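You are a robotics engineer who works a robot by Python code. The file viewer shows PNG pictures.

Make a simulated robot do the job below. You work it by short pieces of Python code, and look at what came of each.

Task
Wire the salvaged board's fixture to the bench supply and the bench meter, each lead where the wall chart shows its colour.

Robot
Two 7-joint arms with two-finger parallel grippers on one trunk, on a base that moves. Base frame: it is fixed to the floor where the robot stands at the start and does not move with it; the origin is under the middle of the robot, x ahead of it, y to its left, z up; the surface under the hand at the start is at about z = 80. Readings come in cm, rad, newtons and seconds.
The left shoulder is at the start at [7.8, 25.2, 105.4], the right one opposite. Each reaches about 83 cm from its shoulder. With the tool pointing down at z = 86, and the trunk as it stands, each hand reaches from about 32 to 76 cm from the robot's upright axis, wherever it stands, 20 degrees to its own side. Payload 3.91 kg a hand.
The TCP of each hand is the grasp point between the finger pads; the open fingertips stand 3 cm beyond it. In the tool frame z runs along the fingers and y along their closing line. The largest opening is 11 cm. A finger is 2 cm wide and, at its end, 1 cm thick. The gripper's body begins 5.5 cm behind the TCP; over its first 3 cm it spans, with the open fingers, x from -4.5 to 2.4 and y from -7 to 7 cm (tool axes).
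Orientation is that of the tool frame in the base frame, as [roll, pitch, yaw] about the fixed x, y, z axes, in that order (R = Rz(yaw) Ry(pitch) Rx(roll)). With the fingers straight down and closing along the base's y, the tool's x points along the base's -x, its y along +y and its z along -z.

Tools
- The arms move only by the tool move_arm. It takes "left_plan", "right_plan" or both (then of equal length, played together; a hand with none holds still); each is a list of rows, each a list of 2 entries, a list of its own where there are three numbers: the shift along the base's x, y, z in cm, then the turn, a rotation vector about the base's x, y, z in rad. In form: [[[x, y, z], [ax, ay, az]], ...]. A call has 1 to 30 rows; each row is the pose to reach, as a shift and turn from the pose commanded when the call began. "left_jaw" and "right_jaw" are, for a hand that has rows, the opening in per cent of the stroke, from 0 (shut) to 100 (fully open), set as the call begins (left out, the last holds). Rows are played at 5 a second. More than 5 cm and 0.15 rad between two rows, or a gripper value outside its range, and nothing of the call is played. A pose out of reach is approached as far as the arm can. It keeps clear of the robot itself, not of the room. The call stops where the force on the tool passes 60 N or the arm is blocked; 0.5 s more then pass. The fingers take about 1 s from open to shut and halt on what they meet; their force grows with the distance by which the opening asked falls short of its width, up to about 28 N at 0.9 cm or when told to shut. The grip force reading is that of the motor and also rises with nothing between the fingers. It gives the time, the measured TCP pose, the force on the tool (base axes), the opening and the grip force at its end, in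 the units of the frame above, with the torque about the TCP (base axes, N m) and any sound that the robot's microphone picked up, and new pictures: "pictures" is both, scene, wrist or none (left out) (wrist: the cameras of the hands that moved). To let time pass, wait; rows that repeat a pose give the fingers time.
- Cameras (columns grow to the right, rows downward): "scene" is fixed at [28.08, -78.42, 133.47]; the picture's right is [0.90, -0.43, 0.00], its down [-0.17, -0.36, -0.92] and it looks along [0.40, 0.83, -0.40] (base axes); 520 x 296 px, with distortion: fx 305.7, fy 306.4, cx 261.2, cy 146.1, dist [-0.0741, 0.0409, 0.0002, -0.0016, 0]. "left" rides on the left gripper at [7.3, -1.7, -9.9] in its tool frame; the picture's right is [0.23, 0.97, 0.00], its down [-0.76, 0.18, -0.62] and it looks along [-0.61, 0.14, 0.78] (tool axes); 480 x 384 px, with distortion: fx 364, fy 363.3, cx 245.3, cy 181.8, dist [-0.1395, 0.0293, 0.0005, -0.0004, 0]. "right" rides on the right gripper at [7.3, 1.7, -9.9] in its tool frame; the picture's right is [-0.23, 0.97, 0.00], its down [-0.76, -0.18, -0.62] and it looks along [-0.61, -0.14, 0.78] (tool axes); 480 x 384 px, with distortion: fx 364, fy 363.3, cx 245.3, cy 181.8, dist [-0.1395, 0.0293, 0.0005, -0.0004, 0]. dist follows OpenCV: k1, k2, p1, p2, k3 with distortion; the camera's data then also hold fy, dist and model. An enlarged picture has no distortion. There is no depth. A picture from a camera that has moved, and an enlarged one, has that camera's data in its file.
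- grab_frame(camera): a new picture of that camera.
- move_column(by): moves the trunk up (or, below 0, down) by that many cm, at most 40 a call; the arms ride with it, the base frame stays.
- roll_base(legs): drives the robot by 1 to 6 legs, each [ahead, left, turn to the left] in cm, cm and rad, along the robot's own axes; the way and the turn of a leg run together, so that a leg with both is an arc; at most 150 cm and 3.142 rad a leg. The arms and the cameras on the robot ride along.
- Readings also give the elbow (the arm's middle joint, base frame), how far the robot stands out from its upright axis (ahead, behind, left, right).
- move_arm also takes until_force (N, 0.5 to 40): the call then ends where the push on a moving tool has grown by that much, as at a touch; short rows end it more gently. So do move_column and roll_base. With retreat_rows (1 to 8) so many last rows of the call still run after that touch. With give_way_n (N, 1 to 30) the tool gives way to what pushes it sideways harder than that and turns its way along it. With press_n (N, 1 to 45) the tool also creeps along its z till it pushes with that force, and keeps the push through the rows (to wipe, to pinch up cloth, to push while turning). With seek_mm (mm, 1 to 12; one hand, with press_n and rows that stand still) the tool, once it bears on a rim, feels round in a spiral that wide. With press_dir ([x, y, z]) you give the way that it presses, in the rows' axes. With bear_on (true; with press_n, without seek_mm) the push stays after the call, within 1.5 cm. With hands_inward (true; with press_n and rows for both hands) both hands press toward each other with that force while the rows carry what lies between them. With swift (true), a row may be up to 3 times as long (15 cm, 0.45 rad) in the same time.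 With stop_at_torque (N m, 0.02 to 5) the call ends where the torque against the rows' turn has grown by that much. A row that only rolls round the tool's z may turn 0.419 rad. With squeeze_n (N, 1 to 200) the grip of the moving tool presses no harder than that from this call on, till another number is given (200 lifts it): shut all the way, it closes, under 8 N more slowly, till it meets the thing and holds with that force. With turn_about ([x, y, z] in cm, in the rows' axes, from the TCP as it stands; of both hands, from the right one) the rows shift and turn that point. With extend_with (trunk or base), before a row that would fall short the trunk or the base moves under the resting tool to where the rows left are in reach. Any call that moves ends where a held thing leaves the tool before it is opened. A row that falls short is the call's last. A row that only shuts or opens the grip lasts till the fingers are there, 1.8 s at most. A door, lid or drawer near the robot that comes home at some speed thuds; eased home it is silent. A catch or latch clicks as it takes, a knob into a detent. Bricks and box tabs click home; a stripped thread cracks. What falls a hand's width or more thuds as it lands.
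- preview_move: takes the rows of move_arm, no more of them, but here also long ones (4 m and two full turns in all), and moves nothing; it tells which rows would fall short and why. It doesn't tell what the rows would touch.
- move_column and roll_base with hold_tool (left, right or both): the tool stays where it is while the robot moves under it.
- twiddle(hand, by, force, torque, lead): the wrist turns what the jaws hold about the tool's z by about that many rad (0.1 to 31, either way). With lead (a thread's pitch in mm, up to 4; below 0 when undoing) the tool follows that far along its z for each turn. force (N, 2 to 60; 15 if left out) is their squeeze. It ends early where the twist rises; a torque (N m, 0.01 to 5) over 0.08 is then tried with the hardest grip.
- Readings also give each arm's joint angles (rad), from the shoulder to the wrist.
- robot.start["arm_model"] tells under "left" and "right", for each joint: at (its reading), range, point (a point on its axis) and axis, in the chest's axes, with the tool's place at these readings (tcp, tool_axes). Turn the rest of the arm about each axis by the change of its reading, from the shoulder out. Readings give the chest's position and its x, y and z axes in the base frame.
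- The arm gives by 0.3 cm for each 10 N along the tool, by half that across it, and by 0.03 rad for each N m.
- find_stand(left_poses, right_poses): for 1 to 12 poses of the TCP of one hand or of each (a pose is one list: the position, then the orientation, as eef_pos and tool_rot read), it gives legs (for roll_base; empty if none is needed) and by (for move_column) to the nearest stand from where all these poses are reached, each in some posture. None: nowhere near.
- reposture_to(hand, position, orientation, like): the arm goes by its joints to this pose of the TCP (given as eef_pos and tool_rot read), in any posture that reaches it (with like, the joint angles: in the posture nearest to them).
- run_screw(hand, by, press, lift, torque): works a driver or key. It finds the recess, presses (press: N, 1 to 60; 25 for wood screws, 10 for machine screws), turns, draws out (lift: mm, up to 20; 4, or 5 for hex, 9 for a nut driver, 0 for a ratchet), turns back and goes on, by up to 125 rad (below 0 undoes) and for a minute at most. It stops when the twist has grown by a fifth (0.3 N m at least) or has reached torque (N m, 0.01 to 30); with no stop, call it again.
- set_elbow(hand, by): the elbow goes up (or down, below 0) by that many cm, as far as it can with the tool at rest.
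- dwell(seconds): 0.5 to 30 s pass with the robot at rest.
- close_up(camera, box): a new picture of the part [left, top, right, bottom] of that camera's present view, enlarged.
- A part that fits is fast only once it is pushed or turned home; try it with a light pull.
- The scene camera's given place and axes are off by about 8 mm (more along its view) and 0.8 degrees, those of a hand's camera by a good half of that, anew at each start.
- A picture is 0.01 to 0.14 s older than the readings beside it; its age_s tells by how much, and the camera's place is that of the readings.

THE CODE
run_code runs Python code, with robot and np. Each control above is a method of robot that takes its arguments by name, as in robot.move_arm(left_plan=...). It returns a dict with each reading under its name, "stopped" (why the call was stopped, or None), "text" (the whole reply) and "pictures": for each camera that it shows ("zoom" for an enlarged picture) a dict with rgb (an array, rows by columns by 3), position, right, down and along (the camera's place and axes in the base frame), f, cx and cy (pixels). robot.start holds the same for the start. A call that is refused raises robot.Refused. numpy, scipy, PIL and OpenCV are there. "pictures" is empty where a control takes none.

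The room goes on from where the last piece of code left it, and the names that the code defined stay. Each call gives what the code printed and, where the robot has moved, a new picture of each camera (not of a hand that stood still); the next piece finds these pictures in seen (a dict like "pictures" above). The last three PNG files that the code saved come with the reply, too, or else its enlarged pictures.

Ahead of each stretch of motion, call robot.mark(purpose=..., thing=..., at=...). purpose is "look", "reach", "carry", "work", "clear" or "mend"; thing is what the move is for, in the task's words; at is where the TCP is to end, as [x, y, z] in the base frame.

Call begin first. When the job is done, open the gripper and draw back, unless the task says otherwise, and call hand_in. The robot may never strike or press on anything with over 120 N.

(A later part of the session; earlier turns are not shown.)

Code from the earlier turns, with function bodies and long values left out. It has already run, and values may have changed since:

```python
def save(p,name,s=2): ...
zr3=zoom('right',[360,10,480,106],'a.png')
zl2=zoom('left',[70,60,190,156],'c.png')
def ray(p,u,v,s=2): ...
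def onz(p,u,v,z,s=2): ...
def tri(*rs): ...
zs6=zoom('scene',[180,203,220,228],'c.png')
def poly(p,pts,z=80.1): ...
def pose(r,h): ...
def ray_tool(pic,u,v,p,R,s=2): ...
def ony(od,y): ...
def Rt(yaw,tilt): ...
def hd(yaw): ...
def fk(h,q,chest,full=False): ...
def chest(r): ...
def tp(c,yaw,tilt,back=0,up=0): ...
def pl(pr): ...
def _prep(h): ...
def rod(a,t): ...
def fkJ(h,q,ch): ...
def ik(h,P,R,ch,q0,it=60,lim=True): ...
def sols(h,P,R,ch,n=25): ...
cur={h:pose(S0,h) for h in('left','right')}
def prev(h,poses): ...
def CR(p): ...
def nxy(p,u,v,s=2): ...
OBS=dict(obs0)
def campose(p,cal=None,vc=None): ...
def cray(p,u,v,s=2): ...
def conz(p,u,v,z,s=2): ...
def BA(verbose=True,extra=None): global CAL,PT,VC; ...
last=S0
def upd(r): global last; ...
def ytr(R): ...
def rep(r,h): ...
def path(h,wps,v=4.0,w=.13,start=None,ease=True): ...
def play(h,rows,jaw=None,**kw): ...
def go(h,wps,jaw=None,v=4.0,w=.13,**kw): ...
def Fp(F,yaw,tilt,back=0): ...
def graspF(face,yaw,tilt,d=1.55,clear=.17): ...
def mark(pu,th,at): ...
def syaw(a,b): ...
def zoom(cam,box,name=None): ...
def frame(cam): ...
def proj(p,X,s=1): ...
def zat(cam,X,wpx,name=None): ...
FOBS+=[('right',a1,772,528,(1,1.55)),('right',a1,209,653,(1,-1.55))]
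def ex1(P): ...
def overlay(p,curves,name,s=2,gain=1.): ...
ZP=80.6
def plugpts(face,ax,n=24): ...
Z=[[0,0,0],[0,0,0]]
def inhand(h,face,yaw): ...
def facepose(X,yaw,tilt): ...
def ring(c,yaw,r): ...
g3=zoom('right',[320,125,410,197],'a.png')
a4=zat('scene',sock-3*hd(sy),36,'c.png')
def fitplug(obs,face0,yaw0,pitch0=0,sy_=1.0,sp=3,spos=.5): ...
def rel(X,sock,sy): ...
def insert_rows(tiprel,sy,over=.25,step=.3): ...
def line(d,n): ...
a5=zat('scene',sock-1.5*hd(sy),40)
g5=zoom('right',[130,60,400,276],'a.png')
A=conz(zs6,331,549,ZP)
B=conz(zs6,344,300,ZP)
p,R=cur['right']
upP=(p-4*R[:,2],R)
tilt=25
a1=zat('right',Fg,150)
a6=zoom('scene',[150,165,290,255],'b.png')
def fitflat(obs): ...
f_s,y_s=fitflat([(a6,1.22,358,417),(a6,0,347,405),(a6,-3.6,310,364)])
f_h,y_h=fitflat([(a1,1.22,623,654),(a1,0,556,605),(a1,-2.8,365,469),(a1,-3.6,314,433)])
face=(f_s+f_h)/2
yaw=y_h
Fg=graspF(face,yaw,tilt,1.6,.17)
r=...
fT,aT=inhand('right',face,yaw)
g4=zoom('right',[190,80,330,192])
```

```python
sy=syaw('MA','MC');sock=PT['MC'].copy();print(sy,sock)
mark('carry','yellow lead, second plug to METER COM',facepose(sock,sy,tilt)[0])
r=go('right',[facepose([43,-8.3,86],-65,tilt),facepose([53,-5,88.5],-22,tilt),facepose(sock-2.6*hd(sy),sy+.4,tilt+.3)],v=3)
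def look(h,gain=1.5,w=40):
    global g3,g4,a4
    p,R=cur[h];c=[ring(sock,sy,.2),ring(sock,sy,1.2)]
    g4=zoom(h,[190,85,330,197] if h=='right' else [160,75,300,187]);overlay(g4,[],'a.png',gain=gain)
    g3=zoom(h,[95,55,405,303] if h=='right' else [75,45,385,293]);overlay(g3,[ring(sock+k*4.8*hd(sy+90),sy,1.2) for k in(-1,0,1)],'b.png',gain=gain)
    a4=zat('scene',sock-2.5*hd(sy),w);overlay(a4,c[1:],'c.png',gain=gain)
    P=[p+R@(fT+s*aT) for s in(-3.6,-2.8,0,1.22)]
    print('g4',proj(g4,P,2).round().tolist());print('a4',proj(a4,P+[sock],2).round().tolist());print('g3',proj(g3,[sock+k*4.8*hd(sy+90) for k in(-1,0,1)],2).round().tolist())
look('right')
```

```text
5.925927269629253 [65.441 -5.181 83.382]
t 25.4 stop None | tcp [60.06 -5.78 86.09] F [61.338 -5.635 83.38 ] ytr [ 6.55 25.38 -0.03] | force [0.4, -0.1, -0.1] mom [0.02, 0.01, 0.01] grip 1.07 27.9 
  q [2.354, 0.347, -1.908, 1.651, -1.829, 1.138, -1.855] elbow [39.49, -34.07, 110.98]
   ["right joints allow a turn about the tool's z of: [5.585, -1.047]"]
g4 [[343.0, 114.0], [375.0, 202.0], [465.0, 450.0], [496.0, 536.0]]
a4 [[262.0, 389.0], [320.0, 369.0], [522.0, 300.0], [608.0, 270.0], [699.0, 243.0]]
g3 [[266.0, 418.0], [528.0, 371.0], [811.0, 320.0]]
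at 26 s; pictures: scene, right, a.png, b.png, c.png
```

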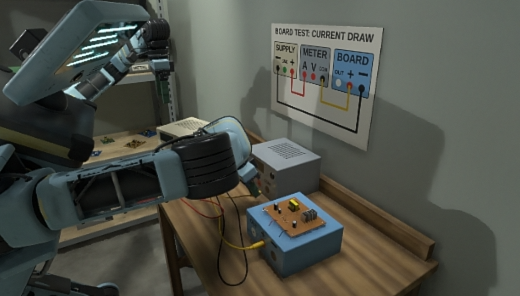

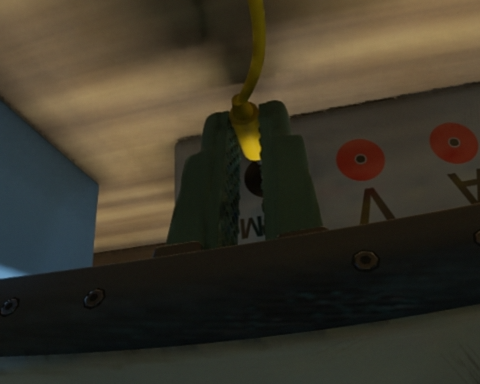

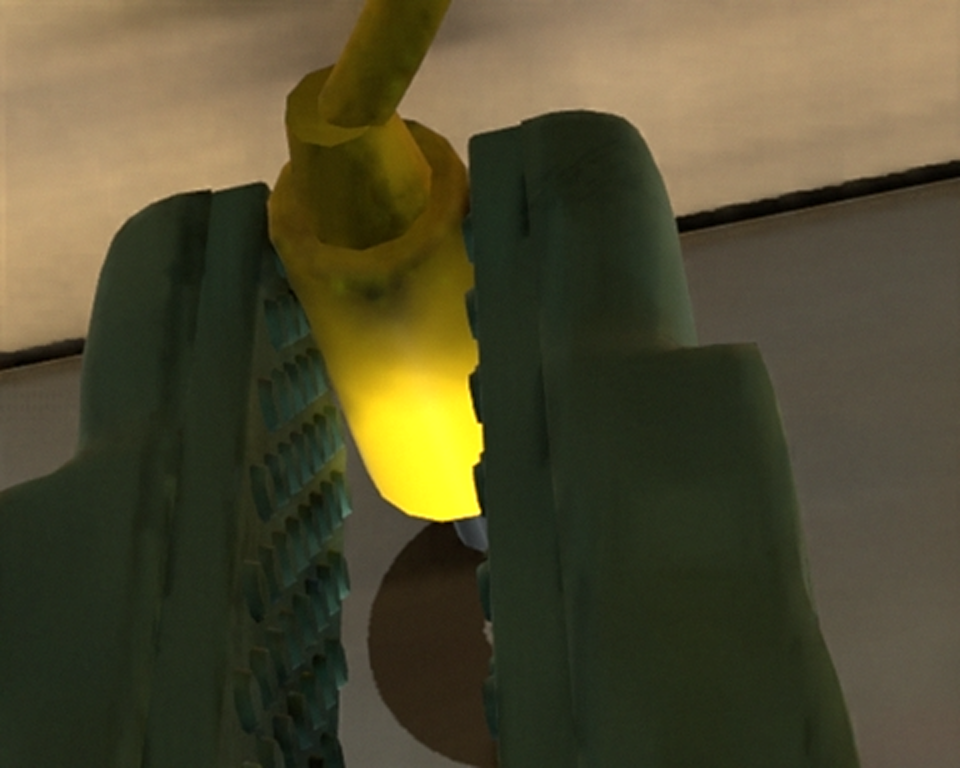

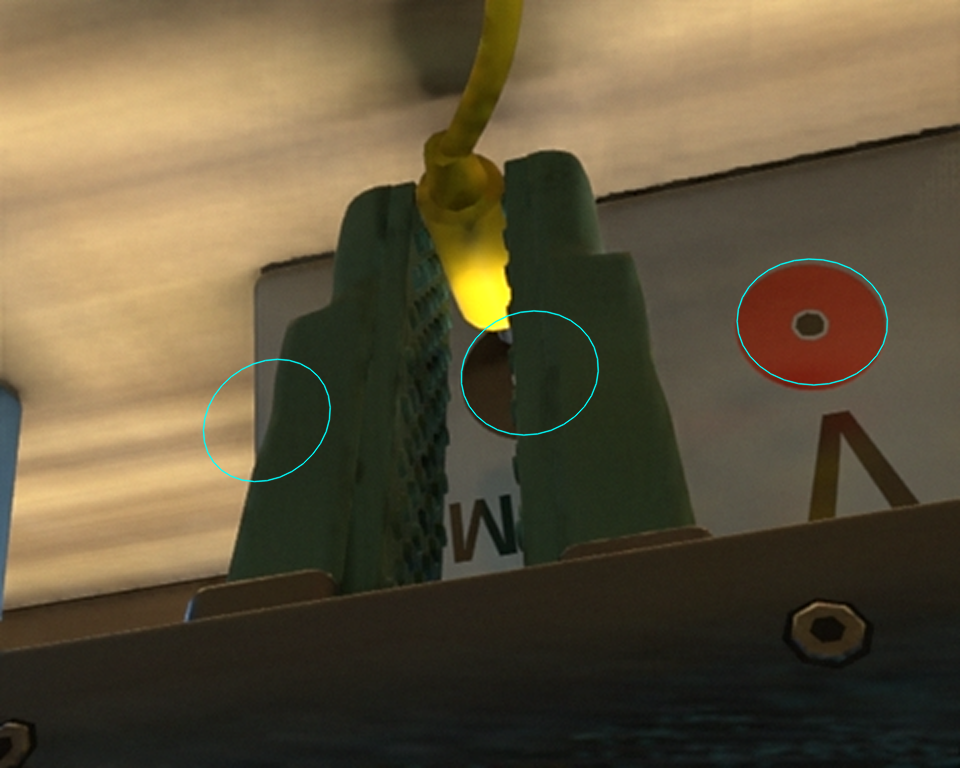

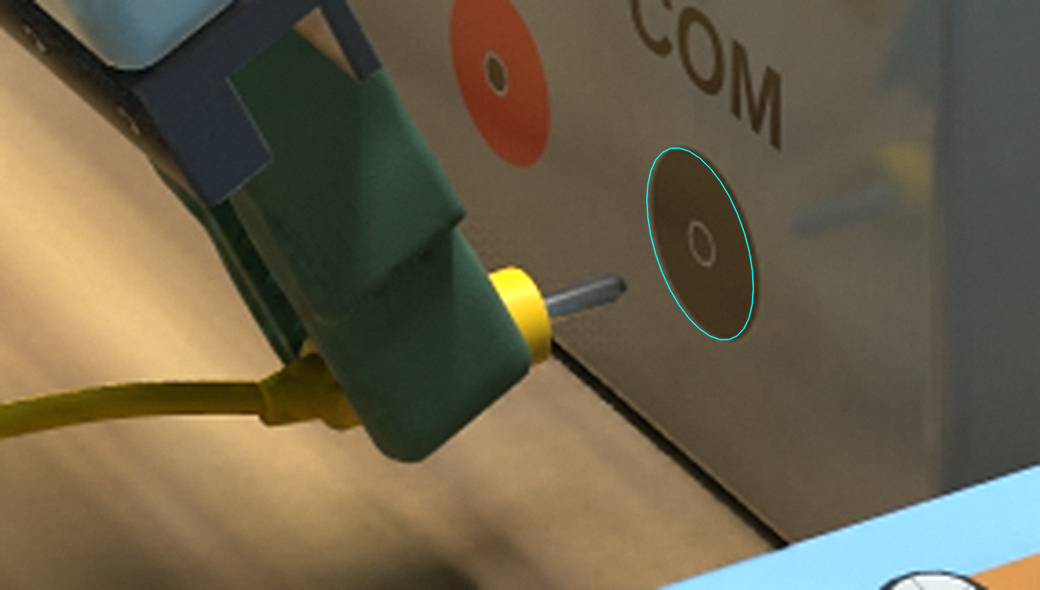

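```python
import inspect
g6=zoom('right',[330,95,480,215]);overlay(g6,[],'a.png')
def discfit(p,c,sy,r=1.2,show=True):
    # centre of the socket's hole from the dark blob near the predicted place
    u,v=proj(p,c)[0];sc=np.linalg.norm(proj(p,c+hd(sy+90))[0]-[u,v])
    im=np.asarray(p['rgb']).astype(float);ch=(im.max(2)-im.min(2))/(im.max(2)+5)
    yy,xx=np.mgrid[:im.shape[0],:im.shape[1]];m=np.hypot(xx-u,yy-v)<.65*sc
    th=(np.percentile(ch[m],80)+np.percentile(ch[m],5))/2;b=m&(ch<th)
    return (p,(xx[b].mean()+.5)*2-.5,(yy[b].mean()+.5)*2-.5)
for k in('MV','MA'):
    o=discfit(g6,PT[k],sy);print(k,o[1:]);OBS[k].append(o)
OBS['MC']+=[(a4,701,244)];OBS['MV']+=[(a4,496,74)]
BA(False,ex1)
sock=PT['MC'].copy();sy=syaw('MA','MC');p,R=cur['right'];print(sock,sy)
fc,ax=fitplug([(g4,-3.6,340,104),(a4,-3.6,267,403),(g4,-2.8,360,187),(g4,0,455,445),(a4,0,523,315),(a4,1.22,613,287),(g4,1.22,482,531)],p+R@fT,ytr(R)[0])
print('face',rel(fc,sock,sy),'tip',rel(fc+1.4*ax,sock,sy))
overlay(g4,plugpts(fc,ax)+[ring(sock,sy,.3),ring(sock,sy,1.2)],'b.png',gain=1.5)
overlay(a4,plugpts(fc,ax)+[ring(sock,sy,.3),ring(sock,sy,1.2)],'c.png',gain=1.5)
```

```text
MV (np.float64(182.4078341013825), np.float64(417.7695852534562))
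MA (np.float64(773.5299896587384), np.float64(310.9467425025853))
cost 11.926817222876673 finger [0.948 2.916]
{'scene': array([ 0.462, -0.128,  0.322,  0.001, -0.001,  0.005]), 'right': array([-0.057,  0.146, -0.2  ,  0.003, -0.006,  0.   ]), 'left': array([ 0.2  ,  0.206,  0.161, -0.005, -0.003, -0.002])}
{'l0': array([ 0.012, -0.01 ,  0.009, -0.   , -0.001, -0.   ]), 'r0': array([-0.015, -0.015,  0.009, -0.   ,  0.   , -0.   ]), 'r37.49_-25.89_92.65': array([ 0.003, -0.072, -0.027, -0.001,  0.   , -0.001]), 'r40.17_-25.77_92.53': array([ 0.004,  0.072,  0.059,  0.001, -0.001,  0.001]), 'r48.98_-5.37_91.82': array([-0.016,  0.001, -0.031, -0.   ,  0.001,  0.   ]), 'r50.84_4.83_94.01': array([ 0.007,  0.024, -0.019,  0.   , -0.   ,  0.   ])}
[65.459 -5.187 83.418] 5.890639449638374
plug [62.978 -5.529 83.326  5.908  0.635] res [-1.7 -0.9 -0.5 -0.5  1.9  1.  -1.  -1.2  1.4 -1.   0.2 -1.6  0.1 -0.6  0.1 -0.2 -0.2 -0.6  0.2]
face [-2.504 -0.086 -0.092] tip [-1.104 -0.086 -0.076]
at 26 s; pictures: a.png, b.png, c.png
```

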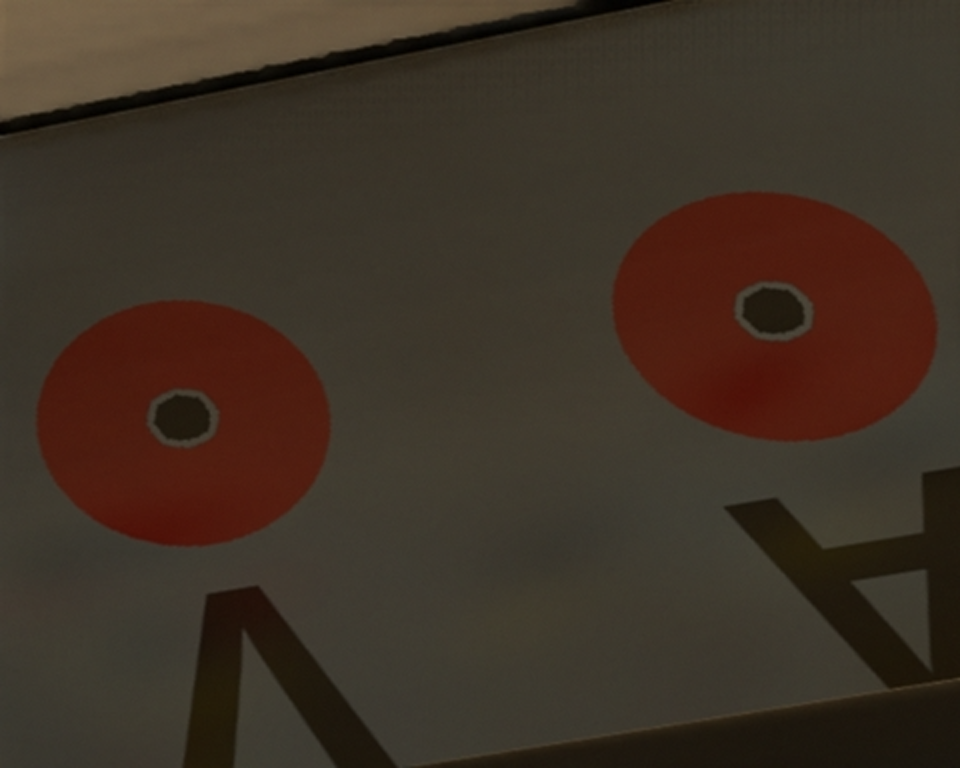

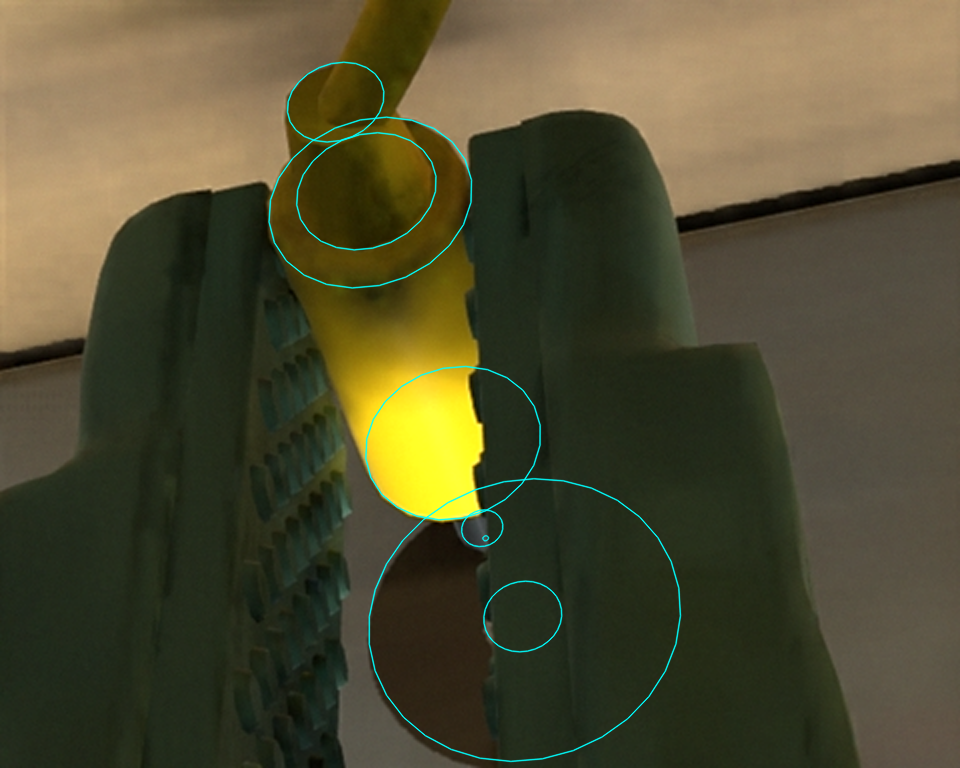

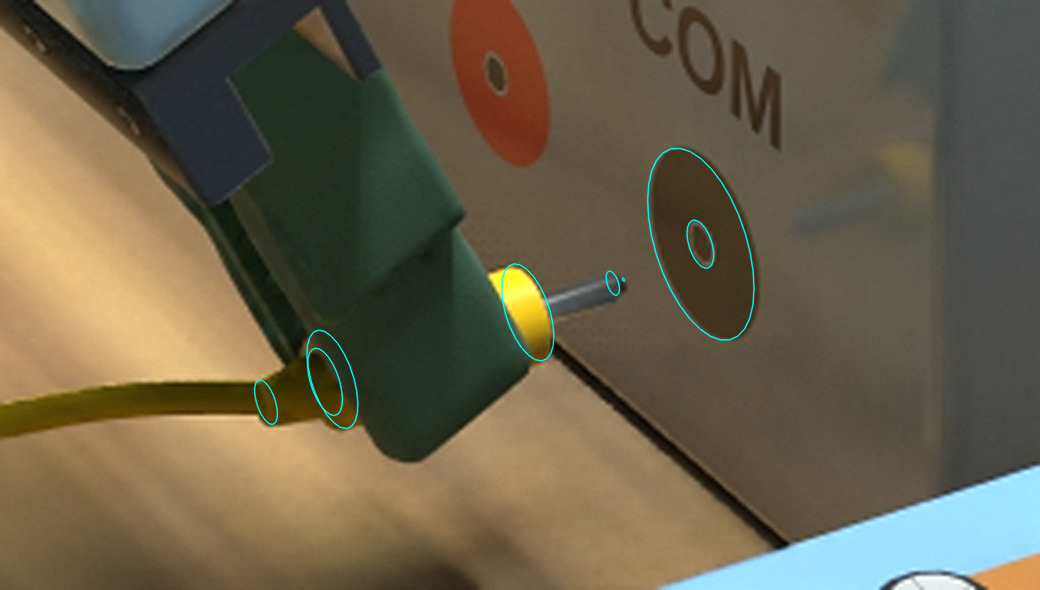

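```python
p0=cur['right'][0].copy()
mark('work','yellow plug into METER COM',p0+2.6*hd(sy))
r=play('right',insert_rows([-1.104,-.06,-.08],sy,over=1.15,step=.33),until_force=20)
print(rel(cur['right'][0],p0,sy))
def seatpic(name='b.png',w=40):
    global a5
    a5=zat('scene',sock-1.5*hd(sy),w);overlay(a5,plugpts(sock,hd(sy))[2:]+[ring(sock,sy,1.2)],name,gain=1.5)
seatpic()
```

```text
t 28.4 stop stopped in row 11 (right hand): the force on the tool changed by as much as was asked; the commanded pose now lies on the row's line, as far along as the tool got | tcp [62.77 -5.39 86.14] F [63.999 -5.271 83.406] ytr [ 6.06 24.29 -0.24] | force [-5.6, -3.1, 2.6] mom [-0.05, 0.09, -0.09] grip 1.06 27.9 
  q [2.344, 0.297, -1.908, 1.506, -1.763, 1.127, -1.957] elbow [40.25, -32.38, 111.0]
   ["right joints allow a turn about the tool's z of: [5.585, -1.047]", 'heard: snap', "stopped in row 11 (right hand): the force on the tool changed by as much as was asked; the commanded pose now lies on the row's line, as far along as the tool got"]
[2.736 0.11  0.05 ]
at 28 s; pictures: scene, right, b.png
```

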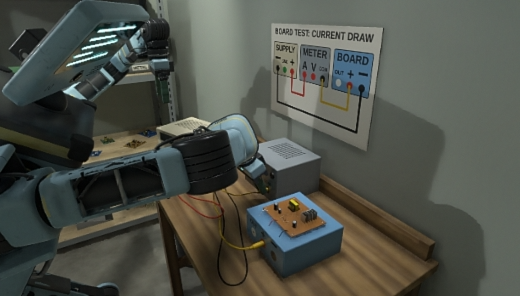

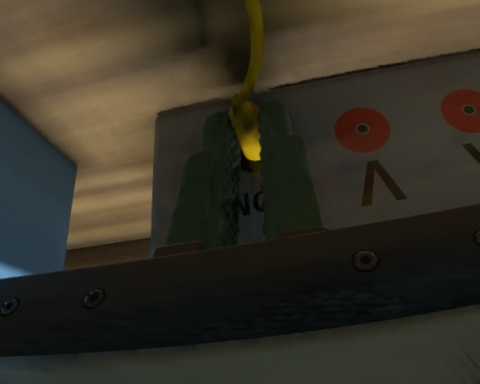

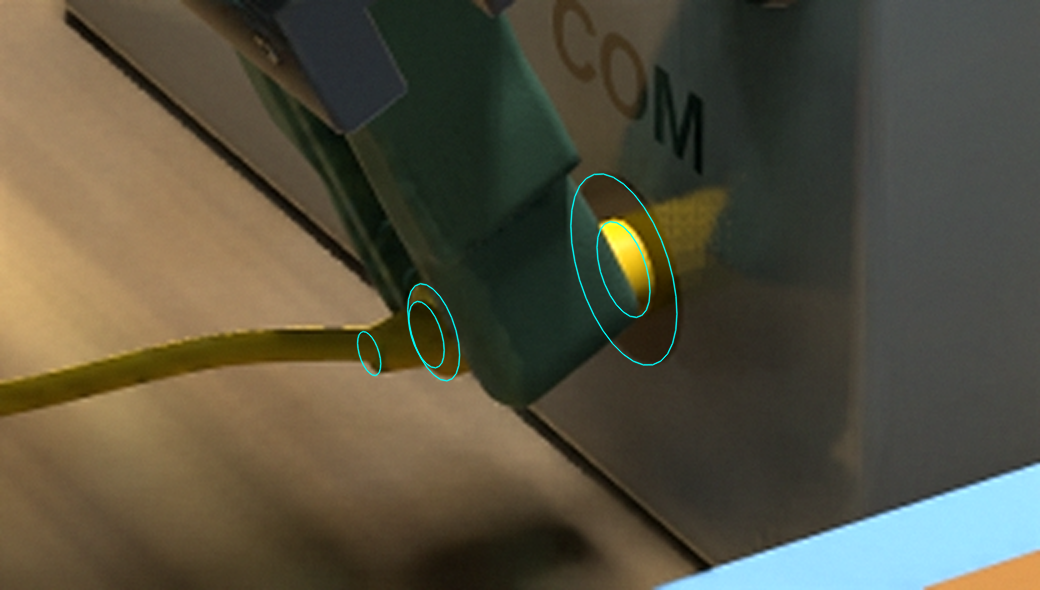

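```python
def pull(h,sy,target=2.5):
    f=np.array(last[h+'_force'])@hd(sy);d=(target-f)*.05;pa=cur[h][0]+3*cur[h][1][:,2]
    r=play(h,line(-d*hd(sy),2));f2=np.array(r[h+'_force'])@hd(sy);mv=(cur[h][0]+3*cur[h][1][:,2]-pa)@hd(sy)
    print('pull',round(d,2),'force',round(f2,1),'moved',round(mv,2));return f2,mv
f2,mv=pull('right',sy)
seatpic()
p,R=cur['right'];upP=(p-4*R[:,2],R)
wp=[upP,(np.array([45,-26,96.]),Rt(-15,12)),(np.array([29,-48,93.]),Rt(-45,0))]
print(robot.preview_move(right_plan=path('right',wp,v=4.6))['text'])
if f2>1 and mv>-.2:
    mark('clear','yellow plug in METER COM',wp[-1][0])
    play('right',[Z],jaw=28)
    go('right',wp,v=4.6)
    a6=zoom('scene',[150,165,290,255],'a.png')
    a7=zoom('scene',[160,175,210,205],'c.png')
```

```text
t 29.0 stop None | tcp [62.73 -5.42 86.09] F [63.993 -5.287 83.372] ytr [ 6.42 25.04 -0.19] | force [3.8, -1.2, -0.3] mom [-0.04, -0.02, -0.08] grip 1.06 27.9 
  q [2.346, 0.304, -1.909, 1.527, -1.784, 1.119, -1.941] elbow [40.1, -32.38, 110.79]
   ["right joints allow a turn about the tool's z of: [5.585, -1.047]"]
pull 0.42 force 3.7 moved -0.01
every row is in reach
t 30.0 stop None | tcp [62.72 -5.41 86.09] F [63.984 -5.285 83.372] ytr [ 6.26 25.04 -0.29] | force [-0.4, -0.6, -0.2] mom [0.0, -0.01, 0.01] grip 3.08 0.0 
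  q [2.346, 0.304, -1.911, 1.525, -1.784, 1.119, -1.941] elbow [39.78, -32.15, 110.91]
   ["right joints allow a turn about the tool's z of: [5.585, -1.047]"]
t 33.5 stop None | tcp [ 28.63 -47.93  92.92] F [ 28.646 -47.918  89.92 ] ytr [-44.72   0.06   0.38] | force [-0.1, 0.2, -1.2] mom [-0.01, -0.01, -0.02] grip 3.08 0.0 
  q [2.485, 1.888, -1.588, 2.307, -1.44, 1.861, -1.922] elbow [0.75, -58.22, 102.71]
   ["right joints allow a turn about the tool's z of: [4.887, -1.047]"]
at 34 s; pictures: scene, right, b.png, a.png, c.png
```

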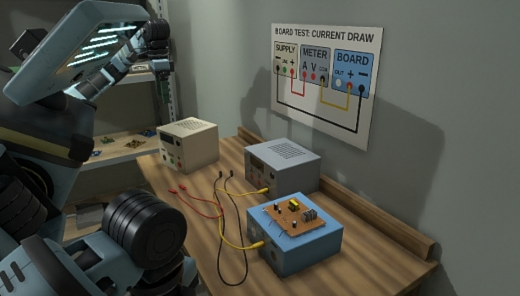

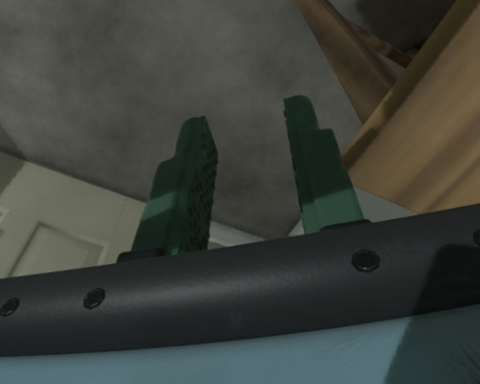

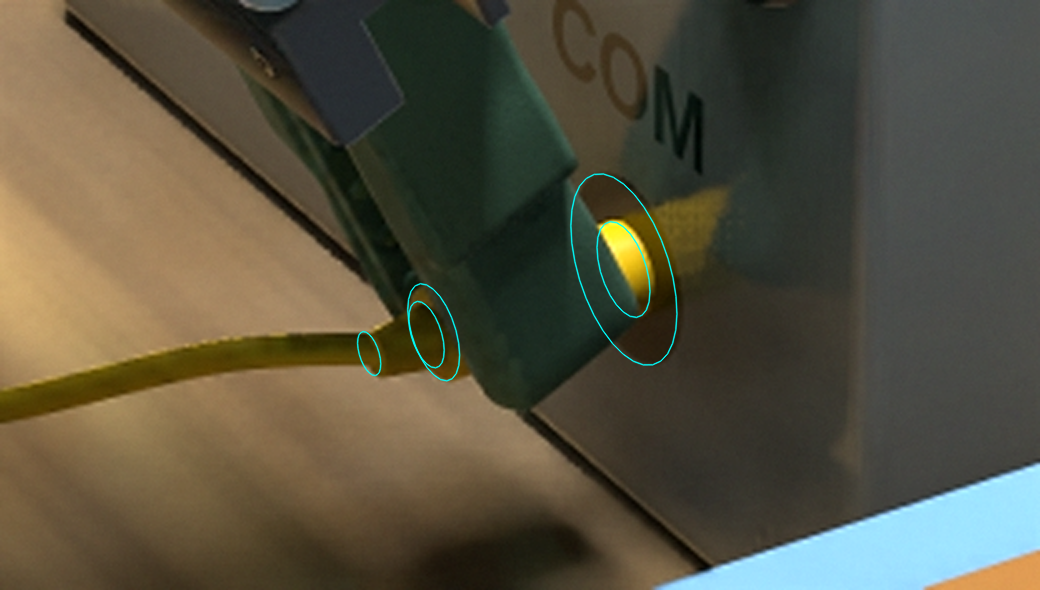

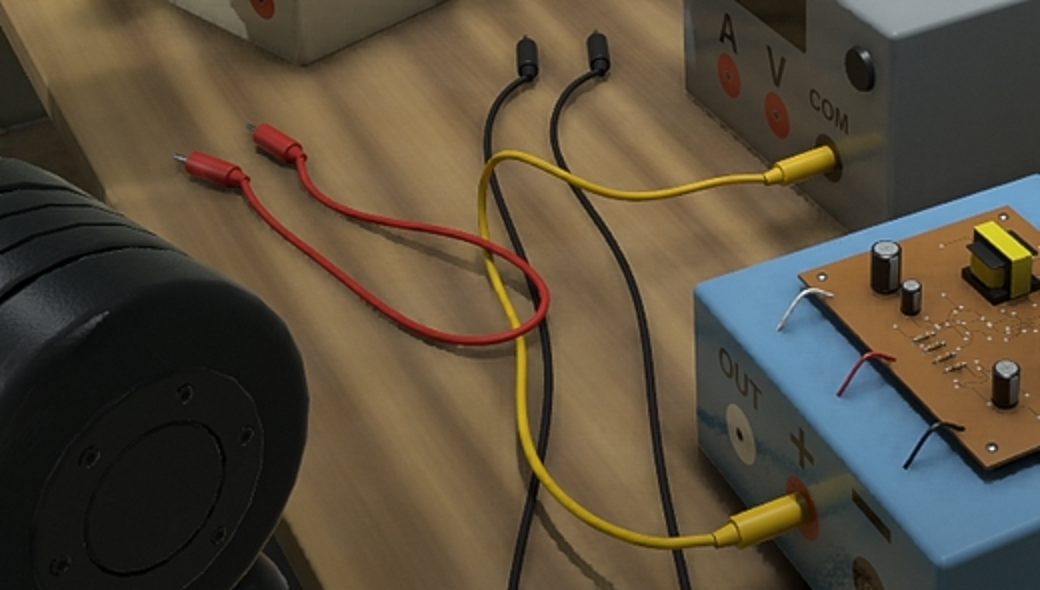

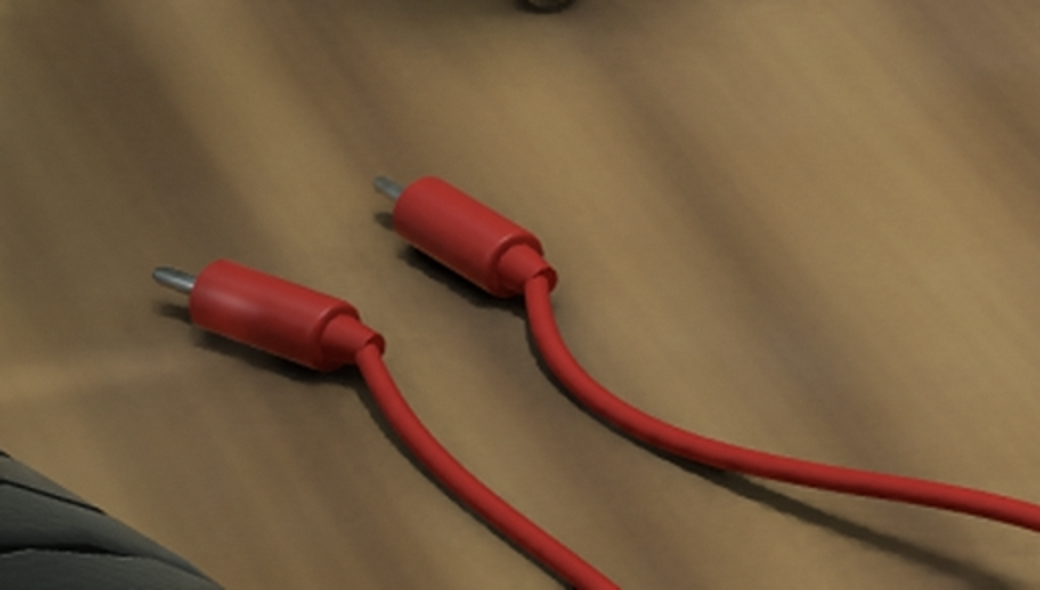

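```python
r1f,r1y=fitflat([(a7,1.22,163,276),(a7,0,211,292),(a7,-2.8,340,338),(a7,-3.6,372,349)])
r2f,r2y=fitflat([(a7,1.22,382,185),(a7,0,419,209),(a7,-2.8,518,266),(a7,-3.6,543,281)])
k1f,k1y=fitflat([(zl2,1.22,652,413),(zl2,0,577,378),(zl2,-2.8,411,298),(zl2,-3.6,362,276)])
k2f,k2y=fitflat([(zl2,1.22,568,595),(zl2,0,497,564),(zl2,-2.8,337,491),(zl2,-3.6,290,470)])
fitflat([(zr3,1.22,752,396),(zr3,-3.6,514,384)]);fitflat([(zr3,1.22,668,587),(zr3,-3.6,441,577)])
ss,sm,sb=syaw('S-','S+'),syaw('MA','MC'),syaw('BO','B-')
LP={'r2':Fp(graspF(r2f,r2y,30),r2y,30,5),'r1':Fp(graspF(r1f,r1y,25),r1y,25,5),'k1':Fp(graspF(k1f,k1y,30),k1y,30,5),'k2':Fp(graspF(k2f,k2y,5),78,5),
'S+':Fp(PT['S+']-4.2*hd(ss),ss,30),'S+up':Fp(PT['S+']-1.6*hd(ss),ss,30,6),'S-':Fp(PT['S-']-4.2*hd(ss),ss,30),'round':Fp([38,17,87],35,30),'MA':Fp(PT['MA']-1.6*hd(sm),sm,25),'B-':Fp(PT['B-']-1.6*hd(sb),sb,5),'B-pre':Fp(PT['B-']-5*hd(sb)+[0,0,3],sb,5)}
c0=chest(last);print(c0[0],last['robot x, y, heading'],last['stands out'])
for dx,dy in((-5,-25),(-8,-25),(-6,-29),(-4,-22)):
    ch=(c0[0]+[dx,dy,0],c0[1]);o={}
    for n,(P,R) in LP.items():
        s=sols('left',P,R,ch,25);o[n]=(round(float(s[0][0]),2)) if s else None
    print(dx,dy,o)
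print(robot.find_stand(left_poses=[pl(x) for x in LP.values()])['text'])
```

```text
face [38.426 12.725 80.6  ] yaw 124.8 scale 1.002 res [0.05 0.08 0.06 0.03]
face [42.153 13.983 80.6  ] yaw 112.4 scale 0.998 res [0.03 0.04 0.04 0.03]
face [57.595 17.142 80.6  ] yaw 73.4 scale 0.993 res [0.01 0.04 0.02 0.03]
face [61.407 15.98  80.6  ] yaw 73.2 scale 0.992 res [0.01 0.03 0.01 0.02]
face [57.635 17.138 80.6  ] yaw 73.7 scale 0.991 res [0.02 0.02]
face [61.406 16.009 80.6  ] yaw 74.0 scale 0.99 res [0.03 0.03]
[  6.09   0.12 106.28] [-0.06, -0.08, 0.0] [47.1, 31.3, 57.2, 64.1]
-5 -25 {'r2': 0.32, 'r1': 0.3, 'k1': 0.47, 'k2': 0.58, 'S+': 0.26, 'S+up': 0.24, 'S-': 0.35, 'round': 0.09, 'MA': 0.75, 'B-': 0.35, 'B-pre': 0.39}
-8 -25 {'r2': 0.29, 'r1': 0.34, 'k1': 0.49, 'k2': 0.58, 'S+': 0.35, 'S+up': 0.34, 'S-': 0.43, 'round': 0.19, 'MA': 0.7, 'B-': 0.29, 'B-pre': 0.35}
-6 -29 {'r2': 0.28, 'r1': 0.3, 'k1': 0.47, 'k2': 0.58, 'S+': 0.37, 'S+up': 0.36, 'S-': 0.49, 'round': 0.18, 'MA': 0.65, 'B-': 0.46, 'B-pre': 0.5}
-4 -22 {'r2': 0.27, 'r1': 0.32, 'k1': 0.41, 'k2': 0.6, 'S+': 0.17, 'S+up': 0.16, 'S-': 0.25, 'round': 0.02, 'MA': 0.76, 'B-': 0.27, 'B-pre': 0.31}
legs: [[7.5, -37.5, 0.0]]
by: 0.0
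at 34 s; pictures: scene
```

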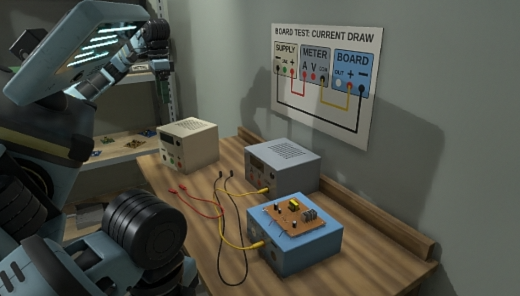

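```python
mark('reach','red lead, first plug',Fp(graspF(r2f,r2y,30),r2y,30)[0])
r=robot.roll_base(legs=[[-7,-28,0]]);upd(r);rep(r,'left');print(r['robot x, y, heading'],r['chest position'])
lf=frame('left');save(lf,'a.png')
l2=zoom('left',[170,70,370,230]);overlay(l2,[ring(PT[k],sm,1.2) for k in('MA','MV','MC')],'b.png')
l3=zoom('left',[330,40,480,160]);overlay(l3,plugpts(k1f,hd(k1y))+plugpts(k2f,hd(k2y)),'c.png')
print(prev('left',[LP[k] for k in('r2','round','S+','S+up','k1','round','S-','k2','B-pre','B-')]))
```

```text
t 36.8 stop None | tcp [ 35.3   -1.2  110.82] F [ 35.3    -1.201 107.82 ] ytr [ 0.03  0.   -0.02] | force [-0.1, -1.0, 0.1] mom [0.01, -0.03, 0.0] grip 10.99 0.1 
  q [2.58, 0.92, -1.333, 1.897, -1.094, 2.012, -2.019] elbow [21.16, 22.34, 115.36]
[-6.96, -27.68, -0.004] [-0.68, -27.82, 106.16]
every row is in reach
at 37 s; pictures: scene, right, left, a.png, b.png, c.png
```

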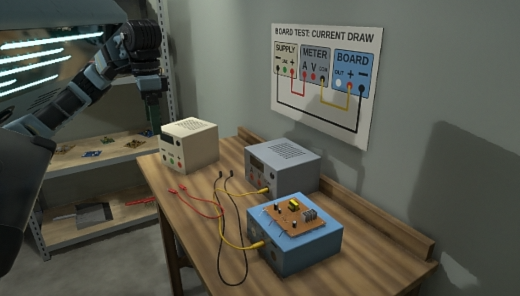

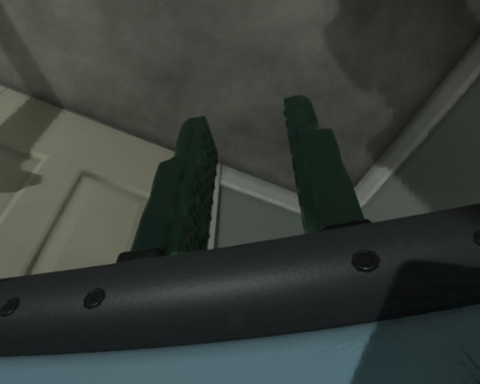

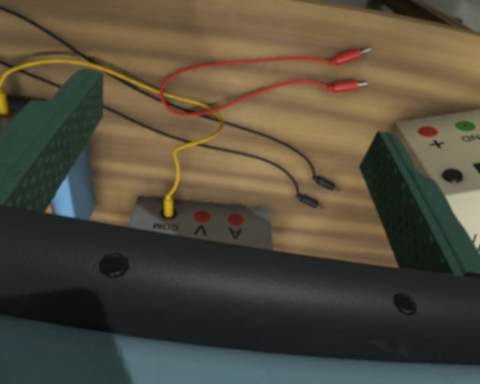

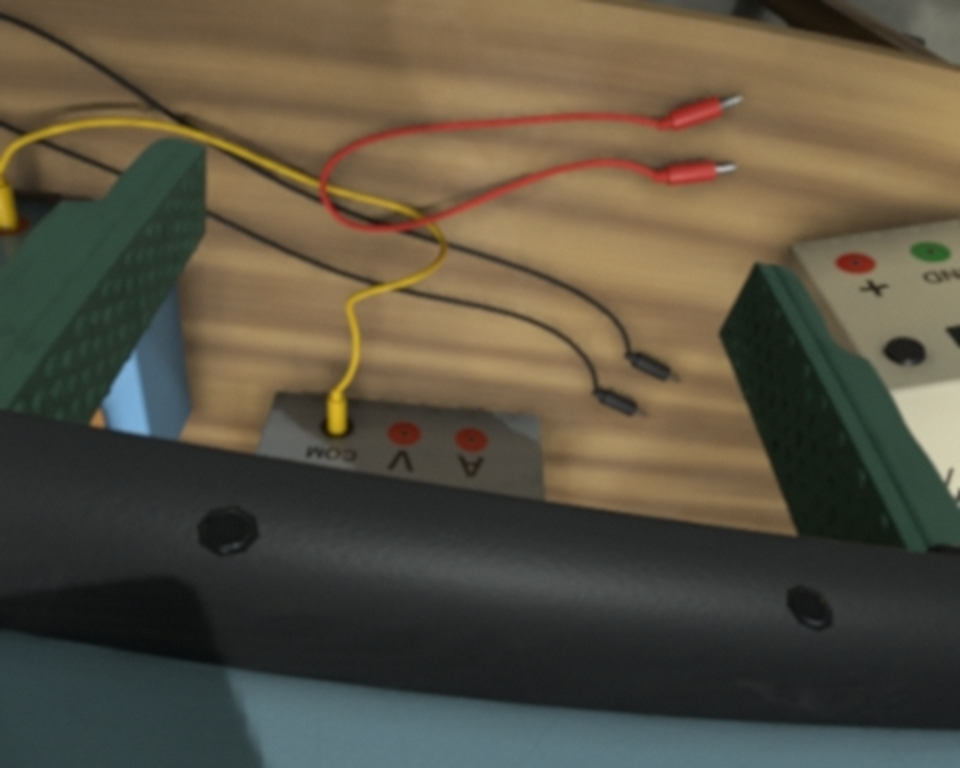

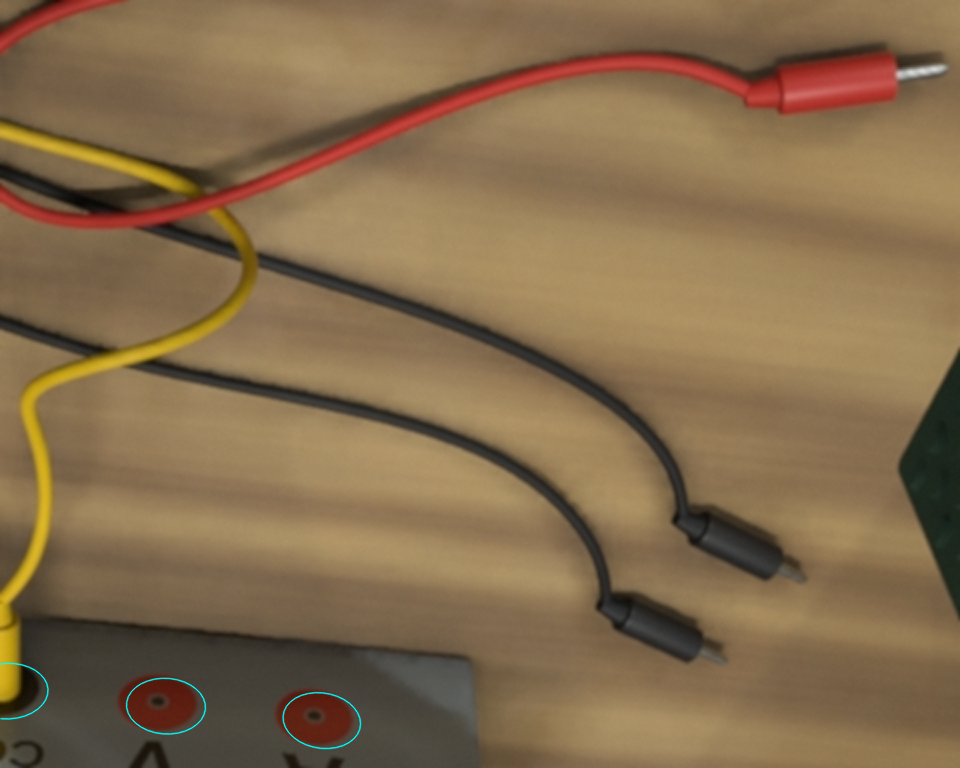

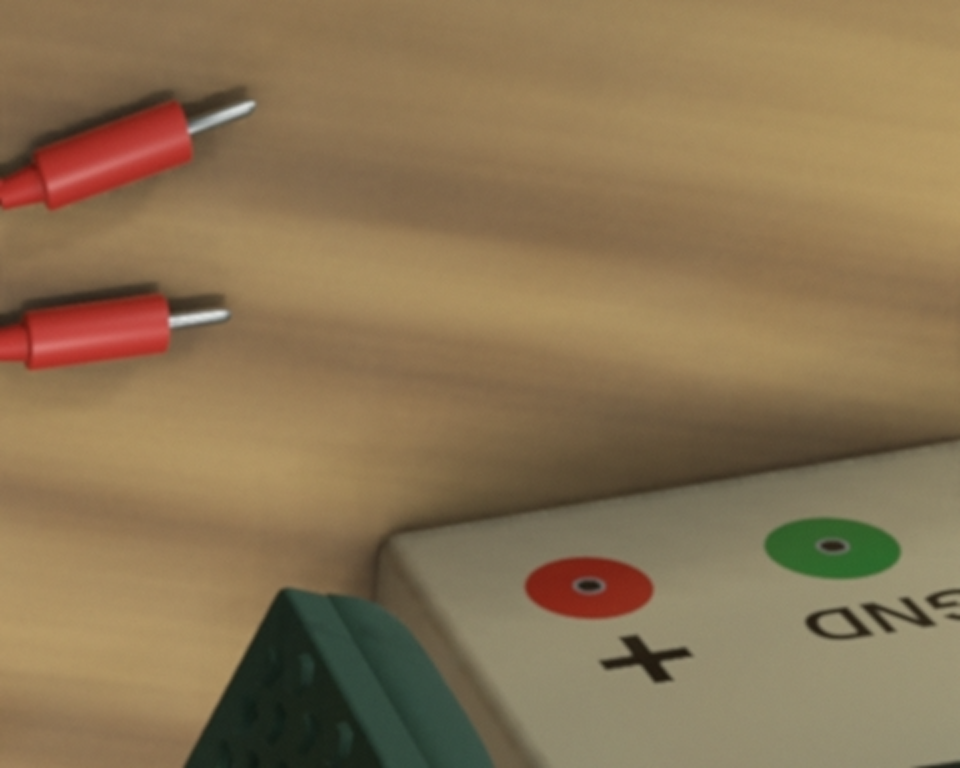

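```python
OBS['MV'].append((l2,158,701));OBS['MA'].append((l2,314,716));OBS['S+'].append((l3,589,586));OBS['SG'].append((l3,832,546))
OBS['k1tip'].append((l2,806,579));OBS['k2tip'].append((l2,727,660))
OBS['r1tip']=[(a7,163,276),(l3,247,106)];OBS['r2tip']=[(a7,382,185),(l3,222,315)]
OBS['r1face']=[(a7,211,292),(l3,184,129)];OBS['r2face']=[(a7,419,209),(l3,163,322)]
FOBS+=[('left',l3,285,588,(1,5.5)),('left',l2,898,467,(-1,5.5))]
BA(True,ex1)
face,yaw=fitflat([(l3,1.22,222,315),(l3,0,163,322),(l3,-2.8,23,340),(l2,-3.6,750,96)])
tilt=30;Fg=graspF(face,yaw,tilt,1.6,.17)
rows=path('left',[Fp(Fg,yaw,tilt,5)]);t=robot.preview_move(left_plan=rows)['text'];print(t)
assert t.startswith('every')
mark('reach','red lead, first plug',Fp(Fg,yaw,tilt)[0])
r=play('left',rows,jaw=28)
a1=zat('left',Fg,150);overlay(a1,plugpts(face,hd(yaw)),'a.png',gain=1.5)
a6=zoom('scene',[150,145,290,235],'b.png')
```

```text
S+ [44.5  23.99 83.43] [-0.1 -0.2 -0.2  0.2  0.1 -0.2]
SG [42.51 28.36 83.43] [-0.  -0.  -0.2 -0.1  0.2  0.3]
S- [40.51 32.71 83.43] [ 0.3  0.2  0.2 -0.1]
MA [64.5   4.35 83.44] [ 0.1  0.2  0.4  0.2 -0.1 -0.   0.1 -0.3]
MV [64.99 -0.42 83.43] [-0.1  0.3 -0.1  0.3  0.  -0.2 -0.1 -0.1  0.   0.2]
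MC [65.47 -5.19 83.43] [ 0.   0.4 -0.1  0.2 -0.2 -0.1]
BO [ 53.31 -21.82  83.43] [ 0.3  0.2  0.1 -0.3 -0.4 -0.1  0.5  0.1]
B+ [ 53.61 -26.62  83.42] [ 0.3 -0.  -0.2 -0.  -0.2 -0.4]
B- [ 53.93 -31.38  83.43] [ 0.2  0.1  0.  -0.1 -0.1  0.1]
k1tip [58.03 18.47 80.58] [ 0.1 -0.1  0.3 -0.2 -0.4  0.1  0.1  0.2]
k2tip [61.81 17.33 80.59] [-0.1 -0.2  0.   0.  -0.1 -0.1  0.   0.2]
Bscrew [ 57.48 -20.56  88.62] [-0.1  0.1  0.   0.1]
y2tip [ 44.43 -10.25  80.59] [ 0.1 -0.3  0.1 -0.5  0.2  0.1]
y2face [44.79 -9.05 80.59] [ 0.1 -0.2 -0.1 -0. ]
y2end [45.81 -5.59 80.6 ] [-0.4  0.2 -0.1 -0.2]
y2rear [45.57 -6.38 80.61] [-0.6  0.1 -0.1 -0.3]
r1tip [37.74 13.8  80.59] [-0.4 -0.2 -0.1  0.1]
r2tip [41.74 15.19 80.59] [-0.1 -0.1 -0.   0. ]
r1face [38.42 12.81 80.59] [ 0.1  0.1  0.  -0. ]
r2face [42.16 14.08 80.59] [ 0.  -0.1 -0.  -0. ]
cost 14.949397984575459 finger [0.949 2.871]
{'scene': array([ 0.412, -0.134,  0.308,  0.001, -0.   ,  0.005]), 'right': array([-0.059,  0.171, -0.223,  0.004, -0.006,  0.001]), 'left': array([ 0.075,  0.185,  0.192, -0.007,  0.002, -0.001])}
{'l0': array([ 0.004, -0.042,  0.007, -0.001, -0.   , -0.001]), 'l27.86_-3.12_120.55': array([ 0.002,  0.031,  0.02 ,  0.002, -0.   ,  0.001]), 'r0': array([-0.015, -0.017,  0.014, -0.   ,  0.   , -0.   ]), 'r37.49_-25.89_92.65': array([ 0.   , -0.072, -0.032, -0.001,  0.   , -0.001]), 'r40.17_-25.77_92.53': array([ 0.004,  0.072,  0.053,  0.001, -0.001,  0.001]), 'r48.98_-5.37_91.82': array([-0.012, -0.004, -0.033, -0.   ,  0.001, -0.   ]), 'r50.84_4.83_94.01': array([ 0.013,  0.032, -0.028,  0.001, -0.   ,  0.   ])}
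face [42.16  14.089 80.6  ] yaw 111.7 scale 0.982 res [0.04 0.01 0.06 0.11]
every row is in reach
t 40.9 stop None | tcp [44.36  8.72 87.47] F [43.802 10.111 84.871] ytr [111.92  29.97  -0.03] | force [-0.8, -1.1, -0.4] mom [0.01, -0.04, 0.01] grip 3.05 0.0 
  q [2.424, 0.817, -1.997, 1.695, -1.593, 1.82, -0.372] elbow [25.34, 19.74, 110.79]
   ["left joints allow a turn about the tool's z of: [2.618, -3.316]"]
at 41 s; pictures: scene, left, a.png, b.png
```

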